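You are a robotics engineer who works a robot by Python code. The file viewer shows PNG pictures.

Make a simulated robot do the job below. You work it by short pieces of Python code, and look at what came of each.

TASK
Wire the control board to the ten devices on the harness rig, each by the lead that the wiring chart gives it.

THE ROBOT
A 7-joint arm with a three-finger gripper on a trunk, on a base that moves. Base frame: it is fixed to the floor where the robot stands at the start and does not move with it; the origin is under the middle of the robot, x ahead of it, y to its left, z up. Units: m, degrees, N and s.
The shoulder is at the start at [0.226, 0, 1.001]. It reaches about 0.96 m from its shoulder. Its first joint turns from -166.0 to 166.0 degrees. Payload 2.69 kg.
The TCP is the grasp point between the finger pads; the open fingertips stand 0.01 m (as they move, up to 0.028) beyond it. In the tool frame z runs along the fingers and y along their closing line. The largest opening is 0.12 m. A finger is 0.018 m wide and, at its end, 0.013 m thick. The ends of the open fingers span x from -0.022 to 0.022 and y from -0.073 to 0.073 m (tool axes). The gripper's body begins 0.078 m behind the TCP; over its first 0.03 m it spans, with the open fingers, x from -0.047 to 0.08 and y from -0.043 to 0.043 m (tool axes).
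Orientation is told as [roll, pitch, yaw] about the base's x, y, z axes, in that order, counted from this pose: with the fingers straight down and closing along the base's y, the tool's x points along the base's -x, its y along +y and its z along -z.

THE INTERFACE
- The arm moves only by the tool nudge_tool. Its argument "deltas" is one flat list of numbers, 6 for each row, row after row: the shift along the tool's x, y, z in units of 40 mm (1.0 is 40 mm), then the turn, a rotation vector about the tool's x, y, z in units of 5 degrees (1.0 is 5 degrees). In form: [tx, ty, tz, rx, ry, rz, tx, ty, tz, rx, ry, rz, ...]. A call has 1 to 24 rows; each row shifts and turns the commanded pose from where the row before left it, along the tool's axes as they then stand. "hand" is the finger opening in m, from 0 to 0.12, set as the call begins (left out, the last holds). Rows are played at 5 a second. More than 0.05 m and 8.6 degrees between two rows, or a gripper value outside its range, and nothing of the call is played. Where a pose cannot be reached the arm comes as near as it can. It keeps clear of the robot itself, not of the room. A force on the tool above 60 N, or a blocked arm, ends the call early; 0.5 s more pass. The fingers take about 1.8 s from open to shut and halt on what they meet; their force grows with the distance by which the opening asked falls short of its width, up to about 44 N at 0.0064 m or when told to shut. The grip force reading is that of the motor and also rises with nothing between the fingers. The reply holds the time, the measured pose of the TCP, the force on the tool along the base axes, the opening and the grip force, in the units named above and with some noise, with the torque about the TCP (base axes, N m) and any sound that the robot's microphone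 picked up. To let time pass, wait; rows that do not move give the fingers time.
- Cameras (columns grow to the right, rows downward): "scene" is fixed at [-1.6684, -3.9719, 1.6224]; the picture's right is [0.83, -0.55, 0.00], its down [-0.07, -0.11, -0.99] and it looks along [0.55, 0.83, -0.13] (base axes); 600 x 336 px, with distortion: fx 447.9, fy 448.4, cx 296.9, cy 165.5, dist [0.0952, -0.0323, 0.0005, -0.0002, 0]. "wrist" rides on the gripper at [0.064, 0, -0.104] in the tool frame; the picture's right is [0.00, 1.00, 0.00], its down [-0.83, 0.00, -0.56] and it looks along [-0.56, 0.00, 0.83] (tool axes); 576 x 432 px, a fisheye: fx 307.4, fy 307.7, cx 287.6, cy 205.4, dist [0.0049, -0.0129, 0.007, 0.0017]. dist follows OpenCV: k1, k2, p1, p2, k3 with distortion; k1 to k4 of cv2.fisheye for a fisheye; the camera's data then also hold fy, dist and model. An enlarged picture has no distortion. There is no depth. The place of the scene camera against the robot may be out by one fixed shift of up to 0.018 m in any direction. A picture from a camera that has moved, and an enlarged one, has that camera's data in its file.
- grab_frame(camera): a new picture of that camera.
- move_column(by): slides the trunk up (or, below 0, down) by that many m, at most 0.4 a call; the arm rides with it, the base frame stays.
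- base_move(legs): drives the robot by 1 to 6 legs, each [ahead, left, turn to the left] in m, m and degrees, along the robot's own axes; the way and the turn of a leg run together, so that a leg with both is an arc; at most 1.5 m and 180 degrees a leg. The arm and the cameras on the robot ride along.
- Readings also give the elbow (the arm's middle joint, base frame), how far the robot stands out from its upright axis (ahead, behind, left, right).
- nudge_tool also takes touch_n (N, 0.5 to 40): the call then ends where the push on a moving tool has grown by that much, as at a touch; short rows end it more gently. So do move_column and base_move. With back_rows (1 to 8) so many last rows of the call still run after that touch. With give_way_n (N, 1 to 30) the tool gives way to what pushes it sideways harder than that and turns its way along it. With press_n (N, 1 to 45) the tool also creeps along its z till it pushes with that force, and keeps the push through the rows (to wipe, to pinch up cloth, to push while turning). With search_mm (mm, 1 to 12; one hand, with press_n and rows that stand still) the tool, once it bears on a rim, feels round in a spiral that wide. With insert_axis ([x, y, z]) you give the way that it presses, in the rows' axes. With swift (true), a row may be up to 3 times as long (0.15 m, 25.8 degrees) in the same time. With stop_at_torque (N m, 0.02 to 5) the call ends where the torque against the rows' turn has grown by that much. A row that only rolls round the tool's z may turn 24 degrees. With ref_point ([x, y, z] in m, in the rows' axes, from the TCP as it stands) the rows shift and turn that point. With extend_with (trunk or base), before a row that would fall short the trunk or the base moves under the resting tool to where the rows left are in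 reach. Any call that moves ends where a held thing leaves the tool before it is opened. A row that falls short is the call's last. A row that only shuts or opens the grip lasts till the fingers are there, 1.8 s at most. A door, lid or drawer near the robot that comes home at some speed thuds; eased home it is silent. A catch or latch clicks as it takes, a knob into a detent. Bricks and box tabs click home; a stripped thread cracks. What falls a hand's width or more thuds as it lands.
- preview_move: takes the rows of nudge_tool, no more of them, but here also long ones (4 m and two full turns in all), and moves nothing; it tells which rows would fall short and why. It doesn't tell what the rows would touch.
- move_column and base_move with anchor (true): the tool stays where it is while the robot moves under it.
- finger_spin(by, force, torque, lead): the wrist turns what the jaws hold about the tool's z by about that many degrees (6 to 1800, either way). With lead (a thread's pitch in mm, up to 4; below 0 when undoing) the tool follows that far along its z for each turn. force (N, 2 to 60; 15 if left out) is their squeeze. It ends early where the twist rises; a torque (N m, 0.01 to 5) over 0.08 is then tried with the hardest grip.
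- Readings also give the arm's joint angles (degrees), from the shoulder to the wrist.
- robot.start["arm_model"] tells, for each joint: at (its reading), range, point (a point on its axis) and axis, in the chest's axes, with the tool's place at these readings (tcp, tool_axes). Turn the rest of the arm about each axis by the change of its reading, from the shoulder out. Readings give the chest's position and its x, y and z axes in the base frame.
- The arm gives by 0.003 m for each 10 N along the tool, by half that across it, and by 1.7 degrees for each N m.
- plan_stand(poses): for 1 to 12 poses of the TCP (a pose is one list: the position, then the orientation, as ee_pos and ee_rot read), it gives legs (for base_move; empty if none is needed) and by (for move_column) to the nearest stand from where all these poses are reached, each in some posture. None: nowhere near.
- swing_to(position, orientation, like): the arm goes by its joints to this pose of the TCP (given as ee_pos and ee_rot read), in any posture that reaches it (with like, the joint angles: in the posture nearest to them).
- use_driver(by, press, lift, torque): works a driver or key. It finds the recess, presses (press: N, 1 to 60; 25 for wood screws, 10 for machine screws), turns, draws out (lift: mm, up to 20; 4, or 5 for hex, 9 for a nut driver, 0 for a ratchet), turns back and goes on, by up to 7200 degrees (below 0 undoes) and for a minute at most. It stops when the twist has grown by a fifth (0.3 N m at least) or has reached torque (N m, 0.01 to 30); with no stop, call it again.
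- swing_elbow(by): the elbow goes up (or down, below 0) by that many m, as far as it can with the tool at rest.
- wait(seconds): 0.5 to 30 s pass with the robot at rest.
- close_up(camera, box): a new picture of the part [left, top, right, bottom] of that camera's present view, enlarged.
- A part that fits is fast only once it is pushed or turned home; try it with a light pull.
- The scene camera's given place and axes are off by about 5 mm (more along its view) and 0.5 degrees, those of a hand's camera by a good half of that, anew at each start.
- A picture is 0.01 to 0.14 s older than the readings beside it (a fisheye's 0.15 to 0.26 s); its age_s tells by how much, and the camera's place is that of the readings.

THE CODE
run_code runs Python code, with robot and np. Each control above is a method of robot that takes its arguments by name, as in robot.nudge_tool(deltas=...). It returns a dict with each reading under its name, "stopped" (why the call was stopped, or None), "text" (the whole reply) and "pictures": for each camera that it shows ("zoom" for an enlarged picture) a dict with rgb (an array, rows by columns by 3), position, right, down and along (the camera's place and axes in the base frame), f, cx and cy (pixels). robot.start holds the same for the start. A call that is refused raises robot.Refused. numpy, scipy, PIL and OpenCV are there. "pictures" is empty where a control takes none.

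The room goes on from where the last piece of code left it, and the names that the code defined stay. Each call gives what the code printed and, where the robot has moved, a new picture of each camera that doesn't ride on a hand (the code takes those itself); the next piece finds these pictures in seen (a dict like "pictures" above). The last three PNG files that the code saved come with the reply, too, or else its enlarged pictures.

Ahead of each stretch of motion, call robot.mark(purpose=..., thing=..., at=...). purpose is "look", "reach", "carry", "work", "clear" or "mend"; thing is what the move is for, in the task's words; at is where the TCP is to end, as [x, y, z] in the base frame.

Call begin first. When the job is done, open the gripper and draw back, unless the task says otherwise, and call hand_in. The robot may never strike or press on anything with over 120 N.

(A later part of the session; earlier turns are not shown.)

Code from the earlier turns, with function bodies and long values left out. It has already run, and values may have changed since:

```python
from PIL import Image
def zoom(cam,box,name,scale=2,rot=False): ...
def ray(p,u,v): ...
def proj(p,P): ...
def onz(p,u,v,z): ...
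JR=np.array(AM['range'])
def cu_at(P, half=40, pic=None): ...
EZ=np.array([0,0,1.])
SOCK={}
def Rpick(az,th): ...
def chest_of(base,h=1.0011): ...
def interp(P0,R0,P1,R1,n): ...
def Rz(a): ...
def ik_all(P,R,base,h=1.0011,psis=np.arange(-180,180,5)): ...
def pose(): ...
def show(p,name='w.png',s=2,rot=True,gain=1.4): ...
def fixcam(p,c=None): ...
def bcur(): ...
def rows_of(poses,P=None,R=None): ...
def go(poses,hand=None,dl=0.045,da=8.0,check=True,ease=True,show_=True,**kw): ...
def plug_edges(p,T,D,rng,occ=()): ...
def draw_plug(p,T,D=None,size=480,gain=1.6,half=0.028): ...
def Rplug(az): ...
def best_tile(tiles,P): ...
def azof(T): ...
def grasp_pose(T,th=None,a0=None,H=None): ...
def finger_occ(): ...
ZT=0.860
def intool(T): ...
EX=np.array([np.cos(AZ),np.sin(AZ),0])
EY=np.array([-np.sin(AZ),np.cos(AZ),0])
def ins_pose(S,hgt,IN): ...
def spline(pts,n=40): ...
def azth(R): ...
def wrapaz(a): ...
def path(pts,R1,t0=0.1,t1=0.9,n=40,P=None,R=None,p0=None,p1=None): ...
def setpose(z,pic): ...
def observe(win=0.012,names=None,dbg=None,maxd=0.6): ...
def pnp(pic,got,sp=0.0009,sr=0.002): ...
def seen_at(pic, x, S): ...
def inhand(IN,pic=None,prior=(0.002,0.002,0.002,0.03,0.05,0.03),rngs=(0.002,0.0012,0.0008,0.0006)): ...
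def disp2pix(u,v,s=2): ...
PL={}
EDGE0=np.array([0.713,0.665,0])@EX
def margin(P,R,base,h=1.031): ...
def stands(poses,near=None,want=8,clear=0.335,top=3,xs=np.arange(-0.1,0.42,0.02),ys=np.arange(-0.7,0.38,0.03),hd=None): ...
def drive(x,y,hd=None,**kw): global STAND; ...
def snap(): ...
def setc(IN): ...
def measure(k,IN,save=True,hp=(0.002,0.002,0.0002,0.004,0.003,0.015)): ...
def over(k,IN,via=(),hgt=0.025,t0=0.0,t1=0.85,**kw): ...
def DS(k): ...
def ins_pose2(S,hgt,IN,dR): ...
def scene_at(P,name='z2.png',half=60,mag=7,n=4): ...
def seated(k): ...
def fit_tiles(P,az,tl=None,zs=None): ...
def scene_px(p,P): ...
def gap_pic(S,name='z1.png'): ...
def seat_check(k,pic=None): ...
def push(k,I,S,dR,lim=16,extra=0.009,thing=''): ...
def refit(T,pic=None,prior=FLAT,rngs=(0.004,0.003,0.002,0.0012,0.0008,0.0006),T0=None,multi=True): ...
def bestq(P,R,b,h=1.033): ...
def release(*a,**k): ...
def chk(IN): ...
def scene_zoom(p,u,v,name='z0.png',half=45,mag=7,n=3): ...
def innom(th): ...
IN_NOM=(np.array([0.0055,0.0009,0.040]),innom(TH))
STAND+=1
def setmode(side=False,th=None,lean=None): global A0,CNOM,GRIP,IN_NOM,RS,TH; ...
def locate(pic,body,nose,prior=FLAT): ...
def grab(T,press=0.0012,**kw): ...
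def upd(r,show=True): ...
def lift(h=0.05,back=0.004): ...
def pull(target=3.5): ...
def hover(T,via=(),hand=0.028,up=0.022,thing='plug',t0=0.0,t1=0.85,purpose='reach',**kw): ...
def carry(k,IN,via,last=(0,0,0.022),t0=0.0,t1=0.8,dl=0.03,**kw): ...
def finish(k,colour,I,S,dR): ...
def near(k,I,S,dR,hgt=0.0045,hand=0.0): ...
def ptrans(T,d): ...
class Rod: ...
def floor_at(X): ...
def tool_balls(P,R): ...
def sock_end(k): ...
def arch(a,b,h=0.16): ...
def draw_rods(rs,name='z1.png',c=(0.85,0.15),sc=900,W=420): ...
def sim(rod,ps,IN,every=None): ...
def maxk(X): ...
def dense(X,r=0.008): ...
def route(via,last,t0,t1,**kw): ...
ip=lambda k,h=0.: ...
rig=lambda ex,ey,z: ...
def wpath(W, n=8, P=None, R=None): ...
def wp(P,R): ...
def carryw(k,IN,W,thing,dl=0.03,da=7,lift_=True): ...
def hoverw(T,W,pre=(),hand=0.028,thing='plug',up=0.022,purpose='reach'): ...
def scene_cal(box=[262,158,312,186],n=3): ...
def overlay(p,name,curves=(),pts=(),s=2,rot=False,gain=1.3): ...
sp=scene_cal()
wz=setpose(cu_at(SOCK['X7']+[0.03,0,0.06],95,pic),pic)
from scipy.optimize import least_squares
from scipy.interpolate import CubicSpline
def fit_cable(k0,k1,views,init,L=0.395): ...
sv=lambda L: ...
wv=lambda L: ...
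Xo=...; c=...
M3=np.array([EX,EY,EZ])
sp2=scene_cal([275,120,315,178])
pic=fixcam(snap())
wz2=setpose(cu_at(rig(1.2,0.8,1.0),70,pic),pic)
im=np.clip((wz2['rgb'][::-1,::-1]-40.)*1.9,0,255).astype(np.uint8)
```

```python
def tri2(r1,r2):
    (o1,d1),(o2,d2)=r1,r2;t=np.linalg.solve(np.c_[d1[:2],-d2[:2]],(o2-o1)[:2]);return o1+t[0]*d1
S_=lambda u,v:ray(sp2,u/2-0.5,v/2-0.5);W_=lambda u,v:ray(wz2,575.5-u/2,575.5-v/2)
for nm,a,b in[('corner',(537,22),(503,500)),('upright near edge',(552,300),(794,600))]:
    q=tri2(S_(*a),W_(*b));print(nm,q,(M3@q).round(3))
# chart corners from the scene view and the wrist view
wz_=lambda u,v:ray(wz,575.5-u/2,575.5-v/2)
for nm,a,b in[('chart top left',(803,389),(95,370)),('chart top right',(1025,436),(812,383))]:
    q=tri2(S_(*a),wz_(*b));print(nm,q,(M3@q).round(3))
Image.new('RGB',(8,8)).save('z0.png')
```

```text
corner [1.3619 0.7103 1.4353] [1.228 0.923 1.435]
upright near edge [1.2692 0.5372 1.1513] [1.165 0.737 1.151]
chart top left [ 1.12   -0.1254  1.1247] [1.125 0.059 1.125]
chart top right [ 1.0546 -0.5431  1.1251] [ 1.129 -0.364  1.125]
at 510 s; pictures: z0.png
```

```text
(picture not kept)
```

```python
BOX=[((0.67,0.15,0.86),(0.98,0.36,1.02)),((0.78,0.23,0.86),(0.90,0.31,1.085)),((0.78,-0.2,0.86),(0.95,-0.05,1.05)),((0.78,-0.05,0.86),(0.91,0.15,0.995)),((1.0,-0.37,0.86),(1.2,0.06,1.125)),((0.595,-1,0),(1.2,0.78,0.86))]
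def clear_of(el,W,b,h=1.033):
    c,Rb=chest_of(b,h);sh=c+0.1*Rb[:,0]
    X=np.vstack([np.linspace(sh,el,10),np.linspace(el,W,12)])@M3.T
    return min(np.linalg.norm(np.maximum(0,np.maximum(np.array(lo)-X,X-np.array(hi))),axis=1).min() for lo,hi in BOX)-0.05
def opts(P,R,b,mm=6,h=1.033):
    W=np.array(P)-0.2354*R[:,2]
    o=[(round(clear_of(t[4],W,b),3),round(t[3]),int(t[0]),t[2].round().tolist(),t[4].round(2).tolist()) for t in ik_all(np.array(P),R,b,h,np.arange(-130,1,10)) if t[1]=='B' and t[3]>=mm]
    return sorted(o,reverse=True)
print(JR.tolist())
Pg,Rg=grasp_pose(PL['greenN']);print(Pg)
for y in(0.6,0.5,0.4,0.3,0.2):
    for x in(0.1,0.14,0.18,0.22,0.26,0.3):
        if EDGE0-np.array([x,y,0])@EX<0.335: continue
        o=opts(Pg,Rg,(x,y,0),3);o2=opts(Pg+[0.01,0,0.055],Rpick(181,30),(x,y,0),2)
        if o: print(x,y,max(o,key=lambda t:t[1]),len(o),len(o2))
```

```text
[[-164.0, 164.0], [-66.0, 124.0], [-147.0, 147.0], [2.0, 147.0], [-164.0, 164.0], [-115.0, 115.0], [-172.0, 172.0]]
[0.8367 0.3096 0.8956]
0.14 0.6 (np.float64(0.077), 6, -40, [44.0, 115.0, -135.0, 54.0, 133.0, -109.0, -9.0], [0.62, 0.38, 1.16]) 1 2
0.18 0.6 (np.float64(0.077), 7, -50, [55.0, 115.0, -122.0, 68.0, 126.0, -108.0, -2.0], [0.62, 0.34, 1.17]) 2 1
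0.22 0.6 (np.float64(0.077), 6, -50, [62.0, 118.0, -120.0, 79.0, 127.0, -105.0, 1.0], [0.62, 0.33, 1.19]) 2 1
0.26 0.6 (np.float64(0.075), 6, -60, [72.0, 115.0, -109.0, 88.0, 120.0, -109.0, 7.0], [0.62, 0.29, 1.17]) 2 1
0.3 0.6 (np.float64(0.075), 8, -60, [79.0, 116.0, -106.0, 96.0, 120.0, -107.0, 8.0], [0.62, 0.29, 1.18]) 1 1
0.1 0.5 (np.float64(0.077), 6, -40, [35.0, 115.0, -135.0, 54.0, 138.0, -109.0, 0.0], [0.62, 0.33, 1.16]) 1 1
0.14 0.5 (np.float64(0.073), 7, -50, [46.0, 115.0, -122.0, 68.0, 132.0, -108.0, 8.0], [0.62, 0.28, 1.17]) 2 1
0.18 0.5 (np.float64(0.058), 6, -60, [55.0, 113.0, -111.0, 80.0, 126.0, -109.0, 16.0], [0.62, 0.24, 1.16]) 2 1
0.22 0.5 (np.float64(0.053), 8, -60, [62.0, 115.0, -108.0, 90.0, 127.0, -107.0, 19.0], [0.63, 0.22, 1.17]) 1 1
0.26 0.5 (np.float64(0.049), 8, -60, [68.0, 116.0, -106.0, 98.0, 128.0, -105.0, 21.0], [0.64, 0.21, 1.18]) 2 2
0.3 0.5 (np.float64(0.047), 6, -60, [75.0, 118.0, -103.0, 107.0, 128.0, -103.0, 23.0], [0.64, 0.2, 1.19]) 2 1
0.1 0.4 (np.float64(0.068), 6, -40, [30.0, 118.0, -134.0, 62.0, 144.0, -106.0, 11.0], [0.63, 0.26, 1.18]) 2 1
0.14 0.4 (np.float64(0.05), 7, -50, [40.0, 117.0, -121.0, 75.0, 138.0, -105.0, 20.0], [0.64, 0.21, 1.18]) 2 1
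0.18 0.4 (np.float64(0.028), 9, -60, [49.0, 114.0, -109.0, 86.0, 133.0, -106.0, 28.0], [0.65, 0.17, 1.17]) 3 2
0.22 0.4 (np.float64(0.023), 8, -60, [55.0, 116.0, -107.0, 96.0, 133.0, -103.0, 31.0], [0.66, 0.15, 1.18]) 2 2
0.26 0.4 (np.float64(-0.004), 9, -70, [62.0, 110.0, -97.0, 104.0, 129.0, -106.0, 39.0], [0.68, 0.11, 1.15]) 2 1
0.3 0.4 (np.float64(-0.006), 11, -70, [68.0, 110.0, -95.0, 113.0, 130.0, -104.0, 41.0], [0.69, 0.1, 1.16]) 3 2
0.1 0.3 (np.float64(0.032), 9, -50, [25.0, 114.0, -123.0, 64.0, 142.0, -106.0, 25.0], [0.64, 0.18, 1.16]) 3 2
0.14 0.3 (np.float64(0.008), 9, -60, [34.0, 112.0, -111.0, 77.0, 137.0, -106.0, 34.0], [0.66, 0.14, 1.16]) 3 2
0.18 0.3 (np.float64(0.005), 9, -60, [40.0, 115.0, -109.0, 88.0, 138.0, -102.0, 38.0], [0.68, 0.11, 1.17]) 3 2
0.22 0.3 (np.float64(-0.016), 11, -70, [47.0, 109.0, -99.0, 97.0, 133.0, -104.0, 47.0], [0.71, 0.07, 1.14]) 3 3
0.26 0.3 (np.float64(-0.012), 14, -70, [52.0, 110.0, -97.0, 106.0, 134.0, -101.0, 50.0], [0.72, 0.06, 1.15]) 3 2
0.3 0.3 (np.float64(-0.011), 13, -70, [56.0, 111.0, -95.0, 114.0, 135.0, -98.0, 53.0], [0.74, 0.04, 1.16]) 4 3
0.1 0.2 (np.float64(0.01), 10, -50, [15.0, 113.0, -124.0, 60.0, 146.0, -105.0, 32.0], [0.66, 0.14, 1.16]) 3 2
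0.14 0.2 (np.float64(-0.008), 12, -60, [23.0, 112.0, -112.0, 74.0, 141.0, -103.0, 42.0], [0.69, 0.09, 1.15]) 3 2
0.18 0.2 (np.float64(-0.021), 11, -70, [30.0, 107.0, -101.0, 85.0, 135.0, -104.0, 51.0], [0.72, 0.06, 1.13]) 4 3
0.22 0.2 (np.float64(-0.018), 15, -70, [35.0, 109.0, -99.0, 95.0, 137.0, -100.0, 55.0], [0.75, 0.03, 1.14]) 4 4
0.26 0.2 (np.float64(-0.018), 14, -70, [38.0, 110.0, -98.0, 103.0, 138.0, -97.0, 59.0], [0.77, 0.02, 1.15]) 4 4
at 510 s; pictures: none, as the robot has not moved
```

```python
b=bcur();b1=np.array([0.17,0.42,b[2]]);sh=np.r_[b1[:2]-b[:2],0]
P,R=pose();P1=P-0.045*R[:,2]
pre=Pg+[0.0,0,0.10]-sh
W=[(rig(0.585,0.34,1.0),171,-40),(rig(0.60,0.43,1.02),174,-8),(pre,180,20)]
ps=[(P1,R)]+wpath(W,P=P1,R=R)
for P_,R_ in ps[::4]: print(P_.round(2),np.round(azth(R_)),(opts(P_,R_,b,0) or [None])[0])
tail=[(Pg+[0,0,0.057]-sh,Rpick(181.3,32)),(Pg+[0,0,0.022]-sh,Rg),(Pg-sh,Rg)]
print(robot.preview_move(deltas=rows_of(ps[::2]+tail))['text'])
```

```text
[0.65 0.2  0.96] [171. -56.] (np.float64(0.212), 8, -70, [121.0, 112.0, -88.0, 139.0, 61.0, -30.0, 56.0], [0.11, 0.17, 1.17])
[0.64 0.22 0.99] [171. -47.] (np.float64(0.231), 10, -80, [120.0, 106.0, -74.0, 137.0, 85.0, -50.0, 40.0], [0.12, 0.16, 1.14])
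[0.63 0.25 1.  ] [171. -36.] (np.float64(0.234), 14, -80, [113.0, 109.0, -68.0, 133.0, 98.0, -63.0, 38.0], [0.16, 0.15, 1.16])
[0.64 0.29 1.01] [172. -24.] (np.float64(0.226), 21, -90, [97.0, 103.0, -63.0, 125.0, 101.0, -86.0, 42.0], [0.25, 0.13, 1.13])
[0.66 0.32 1.02] [174. -11.] (np.float64(0.216), 11, -80, [87.0, 113.0, -69.0, 115.0, 113.0, -90.0, 41.0], [0.31, 0.15, 1.19])
[0.68 0.34 1.01] [176.   4.] (np.float64(0.198), 3, -70, [76.0, 121.0, -80.0, 103.0, 124.0, -95.0, 35.0], [0.37, 0.19, 1.22])
[0.7  0.36 1.  ] [-180.   20.] (np.float64(0.159), 7, -70, [60.0, 117.0, -90.0, 89.0, 127.0, -108.0, 31.0], [0.45, 0.21, 1.2])
every row is in reach
at 510 s; pictures: scene
```

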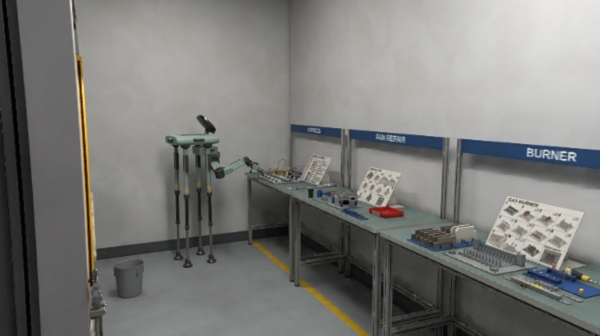

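```python
P1,R1=release(hand=0.0215)
r=go([(P1,R1)],dl=0.03,check=False,show_=False)
a=seat_check('press');Image.fromarray(a).save('z1.png')
robot.mark(purpose='reach',thing='green lead, first plug',at=Pg.tolist())
r=go(wpath(W),hand=0.028)
print(opts(*pose(),bcur(),0)[:1], clear_of(np.array(r['elbow'])+sh,r['ee_pos']+sh-0.2354*pose()[1][:,2],b1))
```

```text
press plug-block mm [-0.25 -0.07 -0.42] tilt [-0.2  1.   0.3] 0.99 0.9
t=513.7 pos [0.6987, 0.3627, 0.9965] rot [0.4, 20.3, 0.3] F [0.1, -0.5, 0.1] M [-0.01, 0.0, 0.02] gap 0.0282 gf 0.1 | q [60, 112, -84, 88, 123, -113, 34] el [0.46, 0.2, 1.17] h 1.0333 | stop: None
    ["joints allow a turn about the tool's z of: [140.0, -200.0]"]
[(np.float64(0.158), 7, -70, [60.0, 117.0, -90.0, 88.0, 128.0, -108.0, 30.0], [0.45, 0.22, 1.2])] 0.08302186654667883
at 514 s; pictures: scene, z1.png
```

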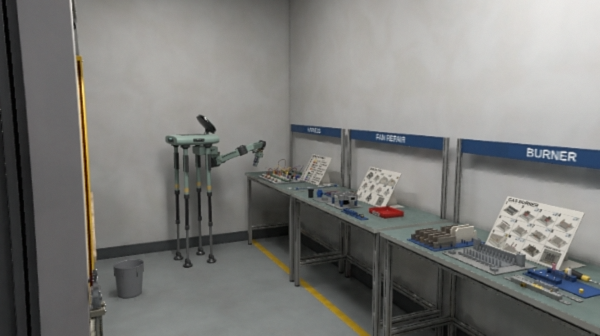

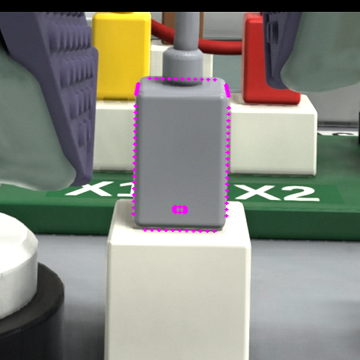

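```python
r=drive(0.17,0.42)
T=hoverw(PL['greenN'],[],thing='green lead, first plug')
IN=grab(T)
p=zoom('scene',[245,140,315,179],'z1.png',1.6)
```

```text
t=515.4 pos [0.8414, 0.3147, 0.996] rot [0.4, 20.0, 0.4] F [-1.3, -0.3, -0.3] M [-0.03, 0.03, -0.02] gap 0.0282 gf 0.0 | q [60, 112, -84, 88, 123, -113, 34] el [0.6, 0.16, 1.17] h 1.0312 | stop: None
t=516.6 pos [0.838, 0.307, 0.9166] rot [-0.2, 35.0, 1.3] F [0.1, -0.2, 0.1] M [-0.05, -0.02, 0.02] gap 0.0282 gf 0.1 | q [52, 109, -100, 82, 126, -114, 29] el [0.64, 0.18, 1.14] h 1.0336 | stop: None
    ["joints allow a turn about the tool's z of: [150.0, -200.0]"]
plug [0.8079 0.308  0.8663] az -177.1 tilt [ 0.1 -0.1] {'n': 112, 'med': 0.062, 'inl': 1.0}
touch dz -0.7 stopped in row 12: t
t=521.1 pos [0.8353, 0.3093, 0.8943] rot [0.2, 35.2, 2.9] F [1.0, 0.3, 3.1] M [0.06, 0.0, -0.04] gap 0.0159 gf 20.8 | q [52, 108, -102, 84, 125, -112, 28] el [0.64, 0.18, 1.13] h 1.0313 | stop: None
    ['mean force: [-0.33, 0.55, 2.49]', "joints allow a turn about the tool's z of: [150.0, -200.0]"]
plug [0.8085 0.3091 0.8662] az -177.6 tilt [ 0.1 -0.6] {'n': 79, 'med': 0.037, 'inl': 1.0}
in hand a,b,c [ 26.63  -1.04 -28.18] nom [ 27.9  -0.9 -29.1] rot [-0.4  0.1 -0.4]
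at 521 s; pictures: scene, z0.png, z2.png, z1.png
```

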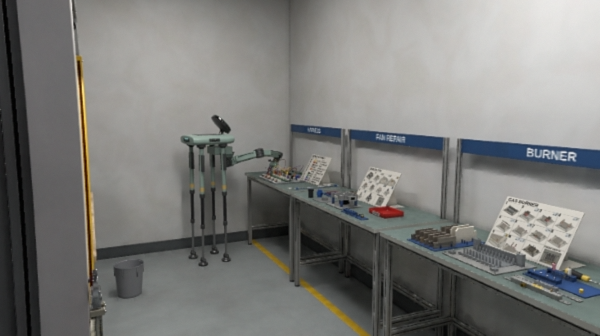

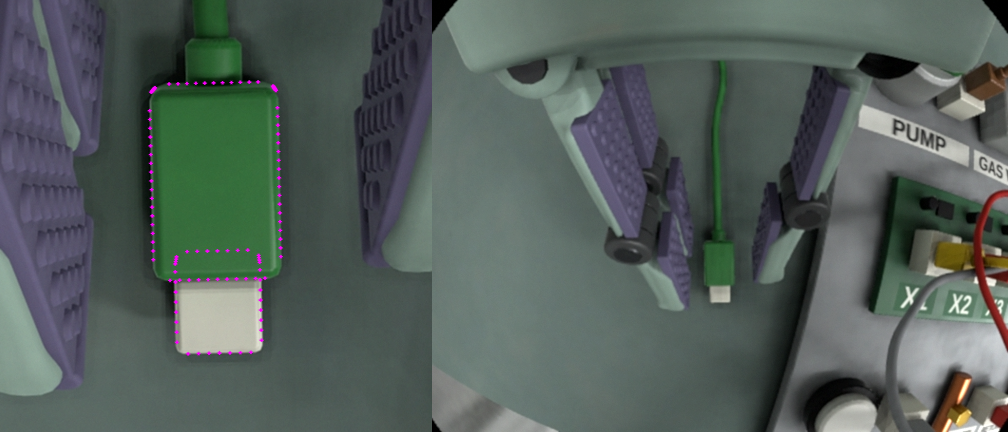

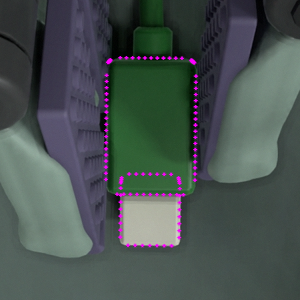

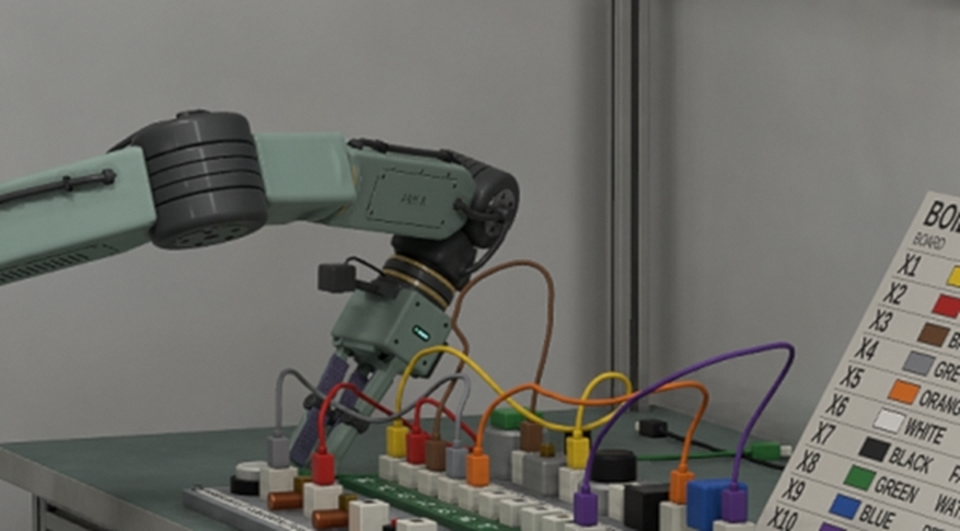

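```python
Px,Rx=ins_pose(SOCK['X8'],0.025,IN)
LAY=[(rig(0.815,-0.33,1.30),85,67),(rig(0.815,-0.27,1.245),85,62),(rig(0.805,-0.20,1.19),88,52),(rig(0.775,-0.125,1.125),100,32),(rig(0.735,-0.055,1.06),130,-2),(rig(0.70,0.0,1.005),160,-40),(rig(0.715,0.024,0.973),170.6,-55),wp(Px,Rx),wp(Px-0.035*EZ,Rx)]
def scan(W,xs,ys,hd=0,want=3):
    for y in ys:
        for x in xs:
            if EDGE0-np.array([x,y,0])@EX<0.335: continue
            ms=[]
            for p,a,h in W:
                o=[t for t in opts(p,Rpick(a,h),(x,y,hd),want) if t[0]>0.0]
                ms.append(max([t[1] for t in o]) if o else -1)
                if ms[-1]<0:break
            if ms[-1]>=0: print(round(x,2),round(y,2),ms)
scan(LAY,np.arange(-0.06,0.2,0.04),np.arange(-0.55,-0.1,0.07))
```

```text
-0.06 -0.55 [20, 25, 24, 15, 8, 11, 16, 21, 22]
-0.02 -0.55 [23, 24, 23, 16, 8, 11, 15, 17, 19]
0.02 -0.55 [21, 21, 21, 18, 9, 10, 12, 16, 18]
0.06 -0.55 [22, 21, 18, 18, 8, 7, 8, 13, 14]
0.1 -0.55 [18, 17, 15, 14, 8, 4, 6, 9, 10]
-0.06 -0.48 [15, 21, 22, 16, 8, 10, 14, 20, 21]
-0.02 -0.48 [19, 24, 24, 17, 9, 9, 14, 15, 17]
0.02 -0.48 [22, 25, 23, 18, 8, 8, 11, 14, 17]
0.06 -0.48 [23, 23, 22, 18, 8, 7, 7, 12, 13]
0.1 -0.48 [20, 19, 18, 19, 8, 4, 4, 8, 9]
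-0.06 -0.41 [7, 17, 19, 14, 9, 10, 14, 20, 21]
-0.02 -0.41 [14, 21, 21, 17, 8, 8, 12, 15, 16]
0.02 -0.41 [16, 24, 22, 18, 8, 7, 12, 13, 16]
0.06 -0.41 [18, 23, 24, 19, 8, 7, 7, 12, 13]
0.1 -0.41 [18, 21, 24, 19, 8, 5, 3, 8, 9]
0.02 -0.34 [8, 17, 22, 16, 8, 7, 11, 12, 15]
0.06 -0.34 [11, 19, 23, 18, 8, 7, 9, 12, 14]
0.1 -0.34 [12, 17, 21, 19, 8, 6, 4, 10, 10]
0.1 -0.27 [4, 13, 18, 16, 8, 7, 4, 7, 7]
at 521 s; pictures: none, as the robot has not moved
```

```python
b=bcur();L=lift(0.045)
W=[(rig(0.80,0.465,0.99),158,28),(rig(0.84,0.51,1.08),120,32),(rig(0.86,0.54,1.20),95,48),(rig(0.80,0.55,1.33),84,62),(rig(0.64,0.54,1.41),80,70)]
ps=wpath(W,P=L[-1][0],R=L[-1][1])
for P_,R_ in ps[1::3]:
    o=opts(P_,R_,b,-5);print(P_.round(2),np.round(azth(R_)),max(o,key=lambda t:t[1]) if o else None)
print(robot.preview_move(deltas=rows_of(L+ps[1::2]))['text'])
```

```text
[0.85 0.32 0.96] [172.  31.] (np.float64(0.069), 5, -60, [52.0, 119.0, -106.0, 79.0, 137.0, -108.0, 31.0], [0.63, 0.19, 1.2])
[0.87 0.33 0.99] [156.  28.] (np.float64(0.073), 5, -70, [54.0, 115.0, -96.0, 76.0, 136.0, -110.0, 49.0], [0.62, 0.18, 1.18])
[0.89 0.34 1.03] [141.  29.] (np.float64(0.089), 6, -70, [53.0, 117.0, -95.0, 71.0, 142.0, -109.0, 63.0], [0.62, 0.19, 1.19])
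[0.9  0.36 1.06] [126.  31.] (np.float64(0.106), 6, -70, [52.0, 118.0, -95.0, 66.0, 148.0, -107.0, 76.0], [0.63, 0.2, 1.2])
[0.92 0.37 1.1 ] [114.  34.] (np.float64(0.111), 7, -80, [51.0, 115.0, -86.0, 62.0, 146.0, -108.0, 91.0], [0.63, 0.19, 1.19])
[0.93 0.38 1.14] [104.  40.] (np.float64(0.128), 7, -80, [51.0, 117.0, -85.0, 57.0, 153.0, -105.0, 100.0], [0.63, 0.2, 1.2])
[0.94 0.39 1.19] [96. 47.] (np.float64(0.132), 9, -90, [51.0, 115.0, -76.0, 54.0, 152.0, -104.0, 111.0], [0.63, 0.2, 1.19])
[0.93 0.4  1.24] [91. 52.] (np.float64(0.136), 11, -100, [51.0, 113.0, -66.0, 54.0, 150.0, -102.0, 121.0], [0.63, 0.19, 1.19])
[0.91 0.41 1.29] [87. 57.] (np.float64(0.134), 13, -110, [53.0, 111.0, -56.0, 58.0, 147.0, -99.0, 131.0], [0.62, 0.18, 1.18])
[0.88 0.41 1.33] [84. 62.] (np.float64(0.129), 15, -120, [54.0, 109.0, -46.0, 62.0, 144.0, -97.0, 141.0], [0.62, 0.17, 1.17])
[0.85 0.42 1.36] [83. 65.] (np.float64(0.118), 17, -130, [54.0, 107.0, -37.0, 67.0, 140.0, -96.0, 149.0], [0.62, 0.16, 1.16])
[0.81 0.42 1.38] [81. 67.] (np.float64(0.135), 17, -130, [59.0, 107.0, -34.0, 74.0, 144.0, -91.0, 154.0], [0.59, 0.15, 1.17])
[0.76 0.43 1.4 ] [80. 69.] (np.float64(0.159), 13, -130, [66.0, 108.0, -32.0, 81.0, 149.0, -87.0, 159.0], [0.56, 0.13, 1.17])
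every row is in reach
at 521 s; pictures: scene
```

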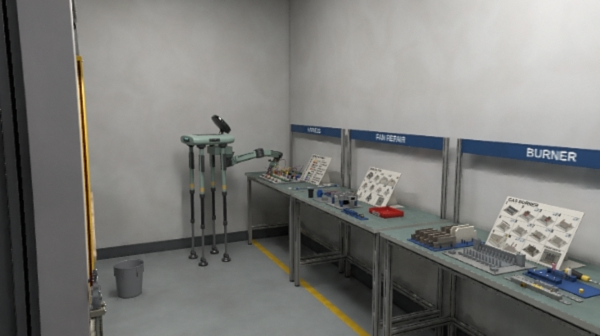

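```python
robot.mark(purpose='carry',thing='green lead to X8',at=Px.tolist())
r=go(L,dl=0.015,show_=False)
W[-2]=(rig(0.80,0.55,1.33),87,62);W[-1]=(rig(0.64,0.54,1.41),86,68)
r=go(wpath(W),dl=0.03)
p=zoom('scene',[225,115,315,185],'z1.png',1.6)
pic=fixcam(snap());show(pic,s=1.5)
```

```text
t=525.7 pos [0.938, 0.3938, 1.1956] rot [-0.2, 47.5, -84.6] F [0.1, -0.2, 0.3] M [0.02, -0.02, -0.02] gap 0.0159 gf 20.9 | q [48, 110, -65, 54, 143, -107, 117] el [0.65, 0.2, 1.17] h 1.0317 | stop: None
    ["joints allow a turn about the tool's z of: [60.0, -290.0]"]
t=528.6 pos [0.7203, 0.4279, 1.411] rot [0.1, 68.0, -93.8] F [0.4, 0.8, -0.8] M [-0.01, -0.01, 0.0] gap 0.0159 gf 20.9 | q [65, 109, -29, 80, 154, -91, 159] el [0.56, 0.13, 1.18] h 1.0315 | stop: None
    ["joints allow a turn about the tool's z of: [20.0, -350.0]"]
at 529 s; pictures: scene, z1.png, w.png
```

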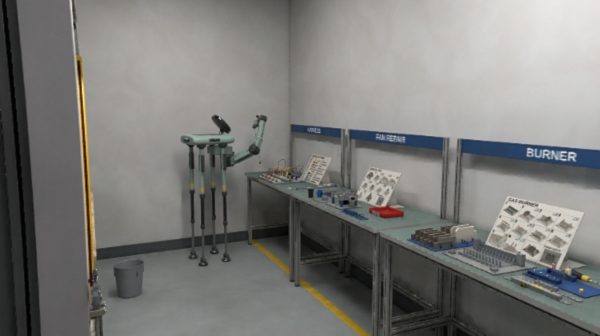

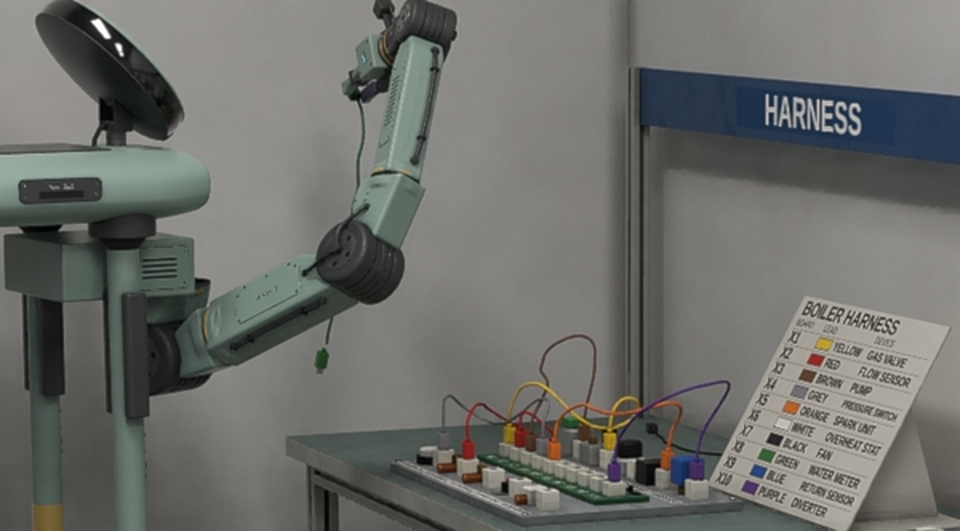

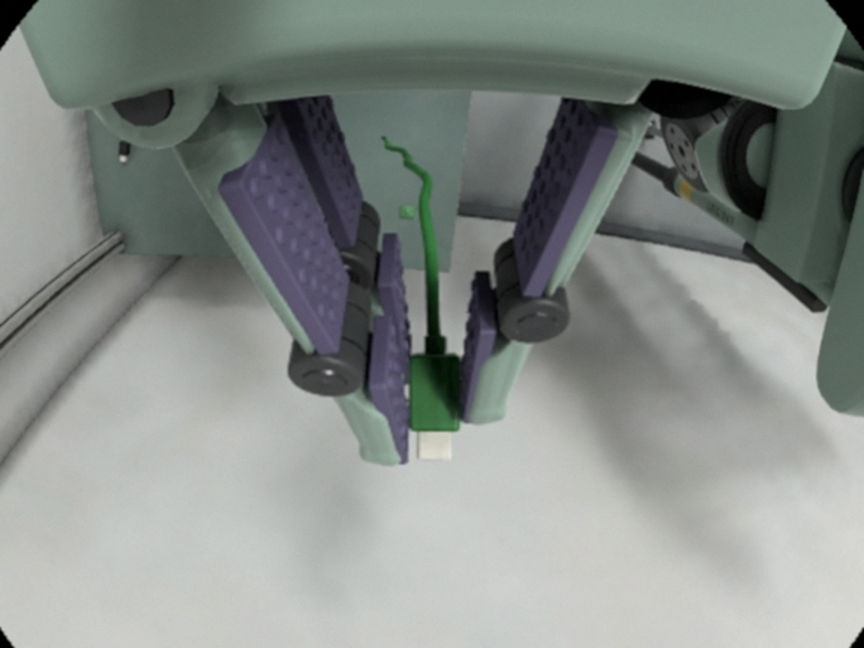

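```python
def legs(pts):
    global STAND
    b=bcur();out=[];p=b[:2]
    for q in pts:
        d=Rz(-np.radians(b[2]))@np.r_[np.array(q)-p,0];out.append([float(d[0]),float(d[1]),0.]);p=np.array(q)
    STAND+=1
    return upd(robot.base_move(legs=out))
r=upd(robot.wait(seconds=1.5),False)
r=legs([(0.075,0.17),(0.02,-0.41)])
print(bcur(),M3@pose()[0])
p=zoom('scene',[245,125,345,195],'z1.png',1.8)
pic=fixcam(snap());show(pic,s=1.5)
```

```text
t=540.5 pos [0.5686, -0.4192, 1.4104] rot [0.1, 68.0, -93.5] F [0.4, -0.1, -0.6] M [-0.02, -0.02, -0.03] gap 0.0159 gf 20.6 | q [65, 109, -29, 80, 154, -91, 159] el [0.41, -0.72, 1.18] h 1.0315 | stop: None
[ 0.0205 -0.4288  0.9282] [ 0.6293 -0.3209  1.4104]
at 541 s; pictures: scene, z1.png, w.png
```

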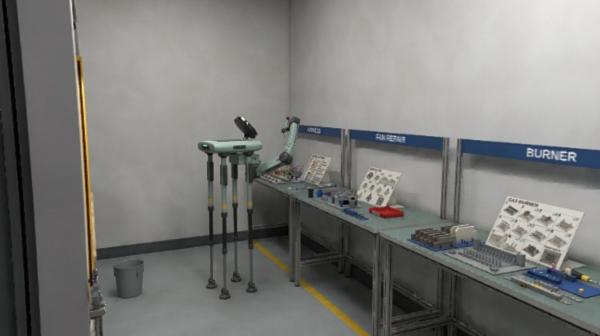

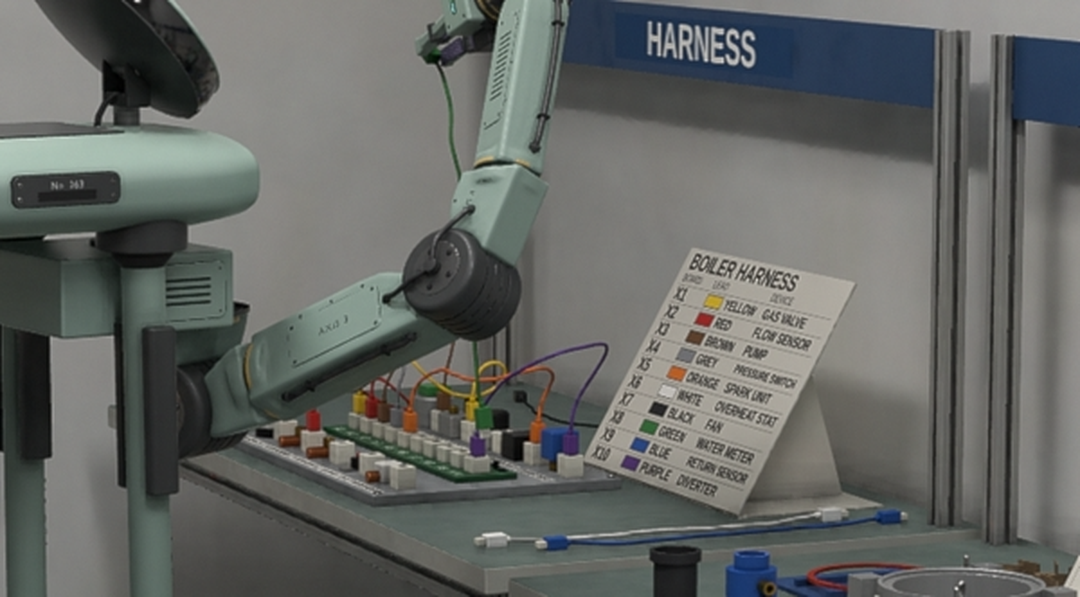

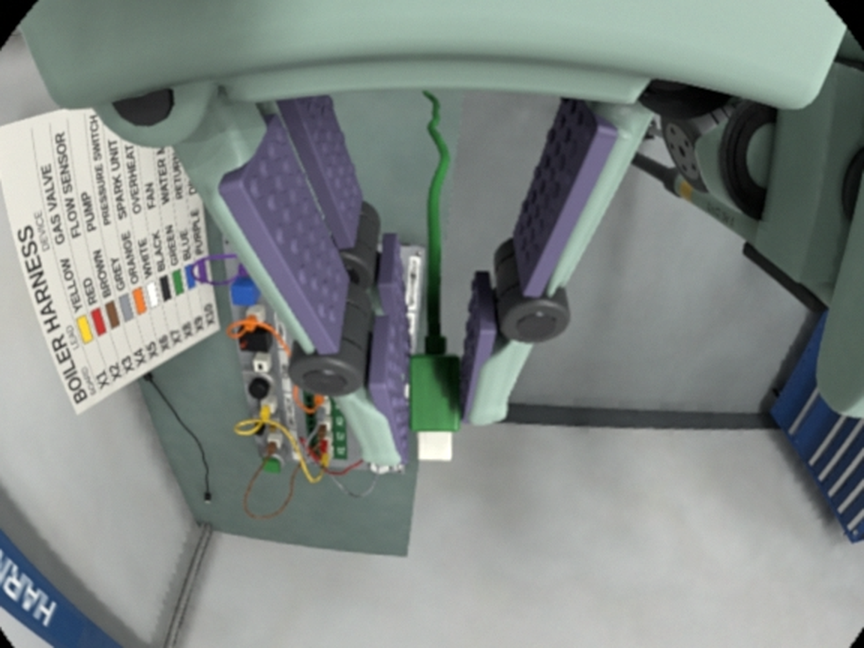

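```python
P,R=pose();T0=rig(0.815,-0.315,1.305)
ps=interp(P,R,T0,Rpick(85,67),12)
r=upd(robot.nudge_tool(deltas=rows_of(ps)))
r=upd(robot.wait(seconds=3.0),False)
LAY=[(rig(0.815,-0.30,1.275),85,66),(rig(0.81,-0.25,1.225),86,60),(rig(0.79,-0.19,1.165),90,48),(rig(0.75,-0.125,1.10),104,28),(rig(0.715,-0.055,1.045),132,-4),(rig(0.695,0.0,1.0),160,-40),(rig(0.715,0.024,0.973),170.6,-55),wp(Px,Rx)]
r=go(wpath(LAY[:4]),dl=0.025,da=6)
p=zoom('scene',[255,150,335,195],'z1.png',1.8)
pic=fixcam(snap());show(pic,s=1.5)
```

```text
t=546.7 pos [0.7556, -0.442, 1.3053] rot [0.1, 67.0, -95.0] F [0.4, 0.6, -0.2] M [0.01, 0.01, -0.02] gap 0.0159 gf 20.2 | q [52, 103, -44, 62, 141, -96, 139] el [0.48, -0.68, 1.14] h 1.031 | stop: None
    ["joints allow a turn about the tool's z of: [40.0, -320.0]"]
t=553.0 pos [0.7183, -0.2465, 1.1005] rot [-0.3, 28.0, -75.9] F [0.3, 0.1, -0.2] M [0.03, 0.02, -0.01] gap 0.0159 gf 20.5 | q [37, 105, -64, 86, 126, -96, 139] el [0.55, -0.6, 1.14] h 1.0318 | stop: None
    ["joints allow a turn about the tool's z of: [40.0, -320.0]"]
at 553 s; pictures: scene, z1.png, w.png
```

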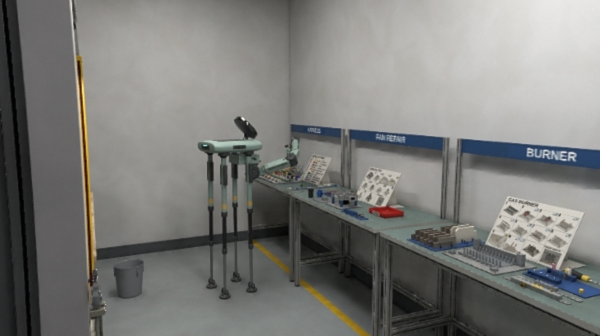

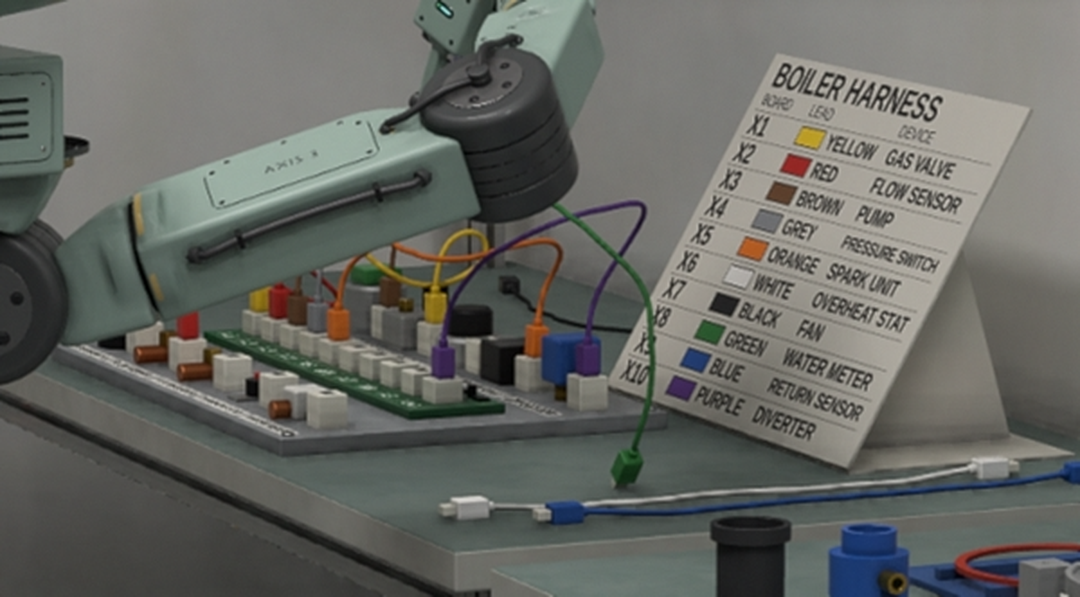

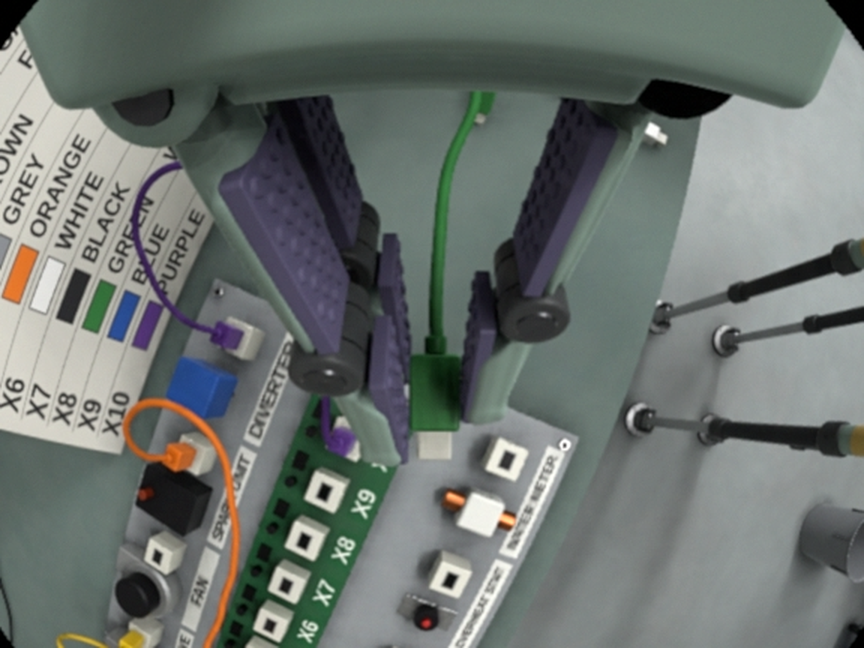

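```python
q=onz(pic,575.5-481/1.5,431.5-121/1.5,ZT);print(M3@q)
ey=(M3@q)[1]+0.405;print(ey)
r=go(wpath([(rig(0.735,(ey-0.125)/2,1.025),98,33),(rig(0.725,ey,0.985),96,33)]),dl=0.025,da=6)
p=zoom('scene',[255,150,335,195],'z1.png',1.8)
```

```text
[ 0.8003 -0.3485  0.86  ]
0.05650512723605611
t=555.4 pos [0.7217, -0.0637, 0.9834] rot [0.3, 33.1, -83.8] F [0.6, 0.2, 0.5] M [0.0, 0.01, 0.05] gap 0.0159 gf 20.3 | q [21, 100, -78, 89, 114, -72, 155] el [0.59, -0.52, 1.1] h 1.0306 | stop: None
    ["joints allow a turn about the tool's z of: [30.0, -330.0]"]
at 555 s; pictures: scene, z1.png
```

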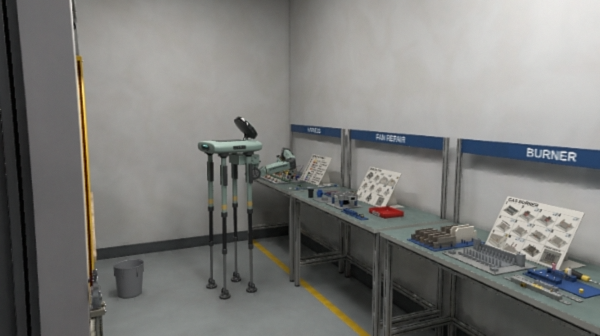

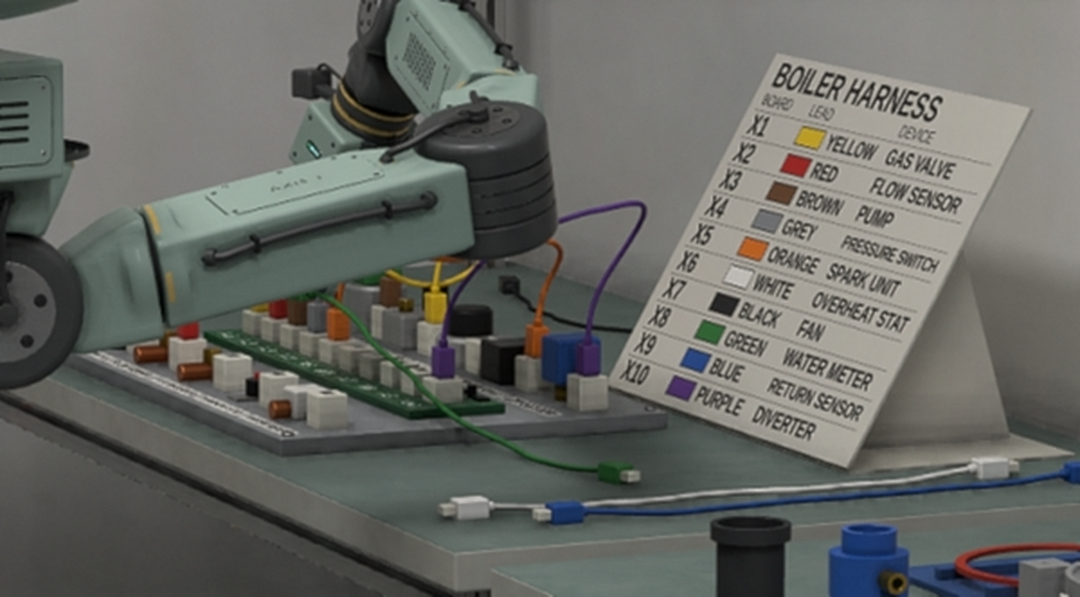

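```python
W=[(rig(0.715,0.045,0.995),125,3),(rig(0.705,0.03,0.992),156,-35),(rig(0.72,0.0245,0.972),170,-54)]
I,S,dR=carryw('X8',IN,W,'green lead to X8',lift_=False,dl=0.025)
p=zoom('scene',[255,150,335,195],'z1.png',1.8)
```

```text
t=559.6 pos [0.7531, -0.1009, 0.9634] rot [-0.3, -54.8, -9.2] F [1.0, -0.1, -0.6] M [0.02, 0.01, 0.02] gap 0.0159 gf 20.5 | q [6, 113, -97, 108, 59, -96, 111] el [0.58, -0.42, 1.17] h 1.0322 | stop: None
    ["joints allow a turn about the tool's z of: [80.0, -280.0]"]
in hand [ 5.27  0.99 39.15] rot [-0.   0.  -0.3] {'n': 80, 'med': 0.051, 'inl': 0.99}
pnp ['X6', 'X7', 'fan', 'X8', 'X9'] [0.02 0.04 0.01 0.1  0.03] | block-pnp [ 0.04 -0.11 -0.41] 87 1.0 | tip-pnp [ 2.89 -2.   25.3 ]
at 560 s; pictures: scene, z0.png, z1.png
```

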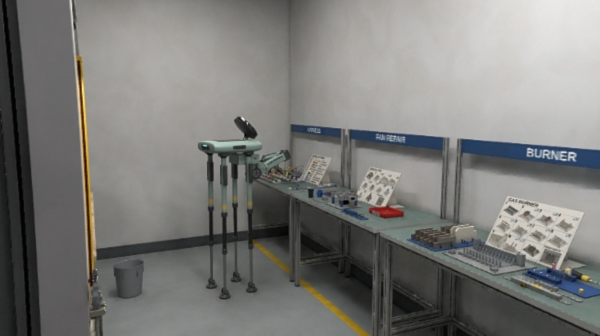

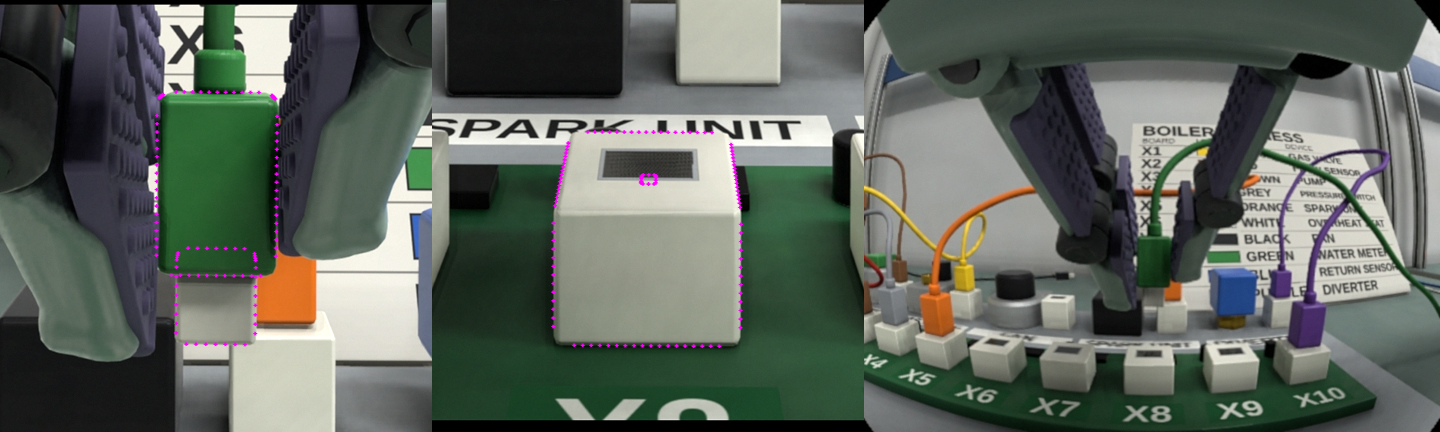

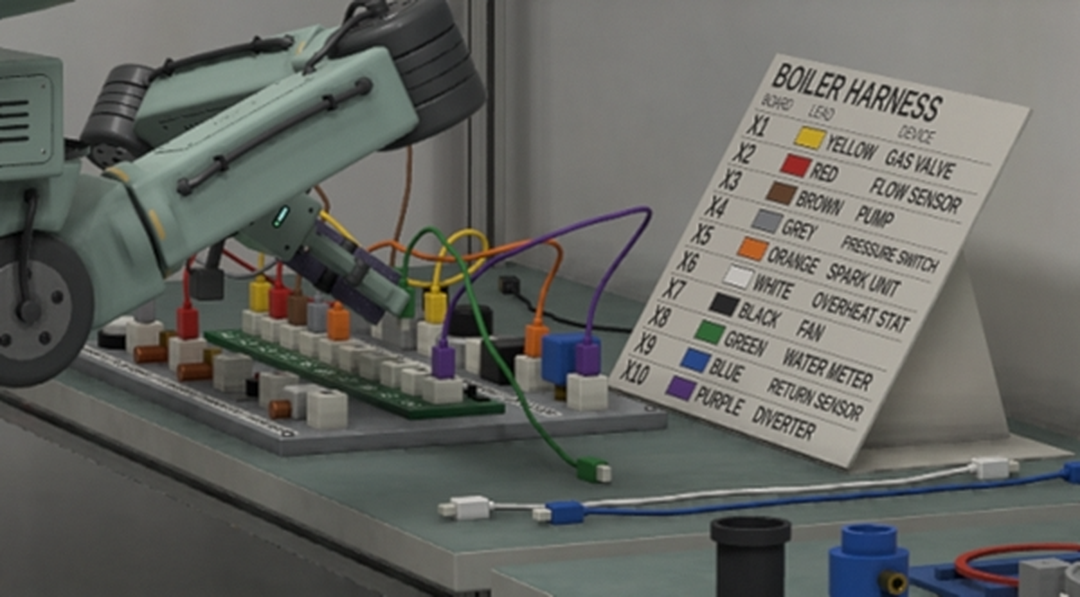

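```python
ok,I,S,dR=finish('X8','green',I,S,dR)
```

```text
in hand [ 5.25  1.13 39.1 ] rot [-0.  -0.  -0.5] {'n': 80, 'med': 0.053, 'inl': 0.84}
pnp ['X6', 'X8', 'X9'] [0.04 0.14 0.05] | block-pnp [ 0.55 -0.21 -0.53] 60 1.0 | tip-pnp [-0.65  1.41  4.11]
t=565.9 pos [0.7503, -0.0987, 0.9256] rot [-0.7, -56.5, -8.9] F [0.2, 1.9, 15.6] M [-0.02, -0.39, 0.02] gap 0.0159 gf 43.7 | q [4, 110, -101, 109, 54, -97, 115] el [0.59, -0.41, 1.15] h 1.0318 | stop: None
    ['mean force: [1.5, 1.63, 15.36]', "joints allow a turn about the tool's z of: [80.0, -290.0]", 'heard: snap']
tip depth mm 11.4
snap True
pull -0.3 N after 8.0 mm []
pull 2.5 N after 1.6 mm []
at 569 s; pictures: scene, z0.png, z1.png
```

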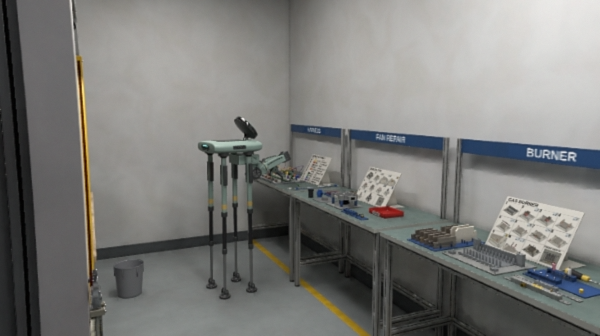

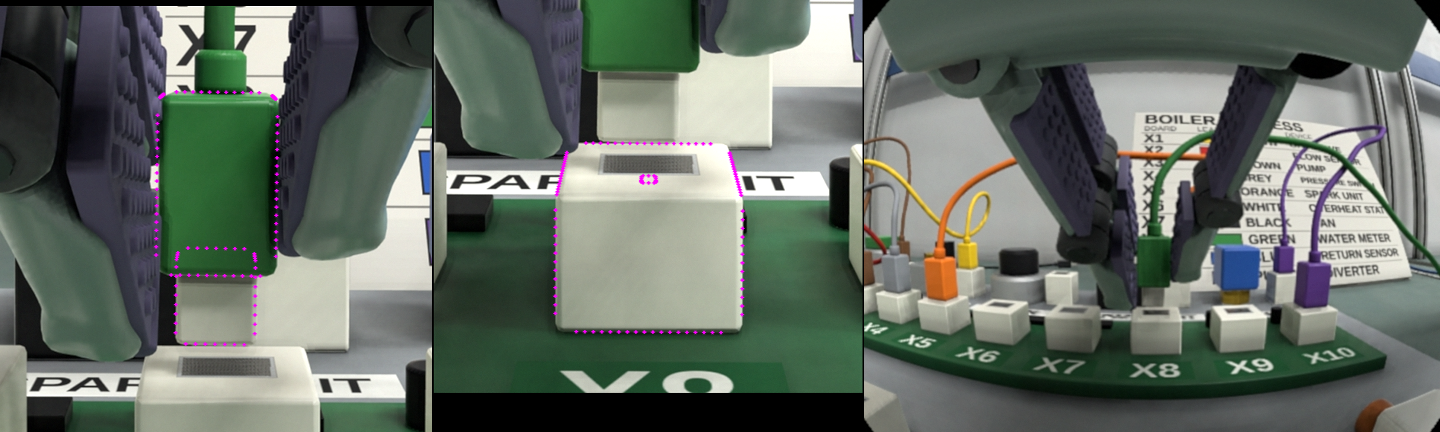

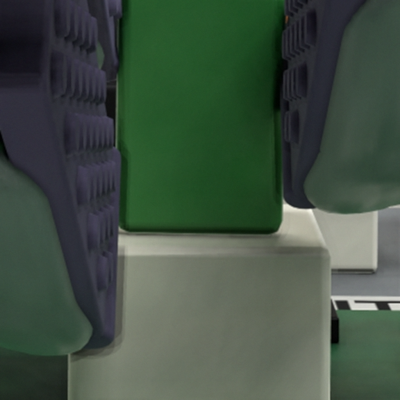

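```python
pic=fixcam(snap());zb=setpose(cu_at(rig(1.15,0.3,0.87),60,pic),pic)
Image.fromarray(np.clip(zb['rgb'][::-1,::-1]*1.6,0,255).astype(np.uint8)).resize((900,900)).save('z0.png')
Tb=(rig(1.165,0.165,0.8665),Rplug(275));Pg,Rg=grasp_pose(Tb)
Wb=[(Pg+[0,0.005,0.057],275,30),(Pg,275,35)]
scan(Wb,np.arange(0.24,0.36,0.02),np.arange(0.0,0.45,0.06))
print('--')
Tl=(rig(1.05,0.41,0.8665),Rplug(56));Pl,Rl=grasp_pose(Tl)
scan([wp(*ins_pose(SOCK['fan'],0,IN_NOM)),wp(*ins_pose(SOCK['X7'],0,IN_NOM)),(Pl,56,35),(Pl+0.06*EZ,56,32)],np.arange(0.14,0.32,0.04),np.arange(0.3,0.6,0.07))
```

```text
0.26 0.0 [14, 16]
0.26 0.06 [13, 14]
0.28 0.12 [14, 16]
0.28 0.18 [15, 7]
0.28 0.24 [16, 8]
0.3 0.24 [15, 10]
0.3 0.3 [16, 7]
0.32 0.36 [16, 7]
0.32 0.42 [14, 10]
--
at 569 s; pictures: z0.png
```

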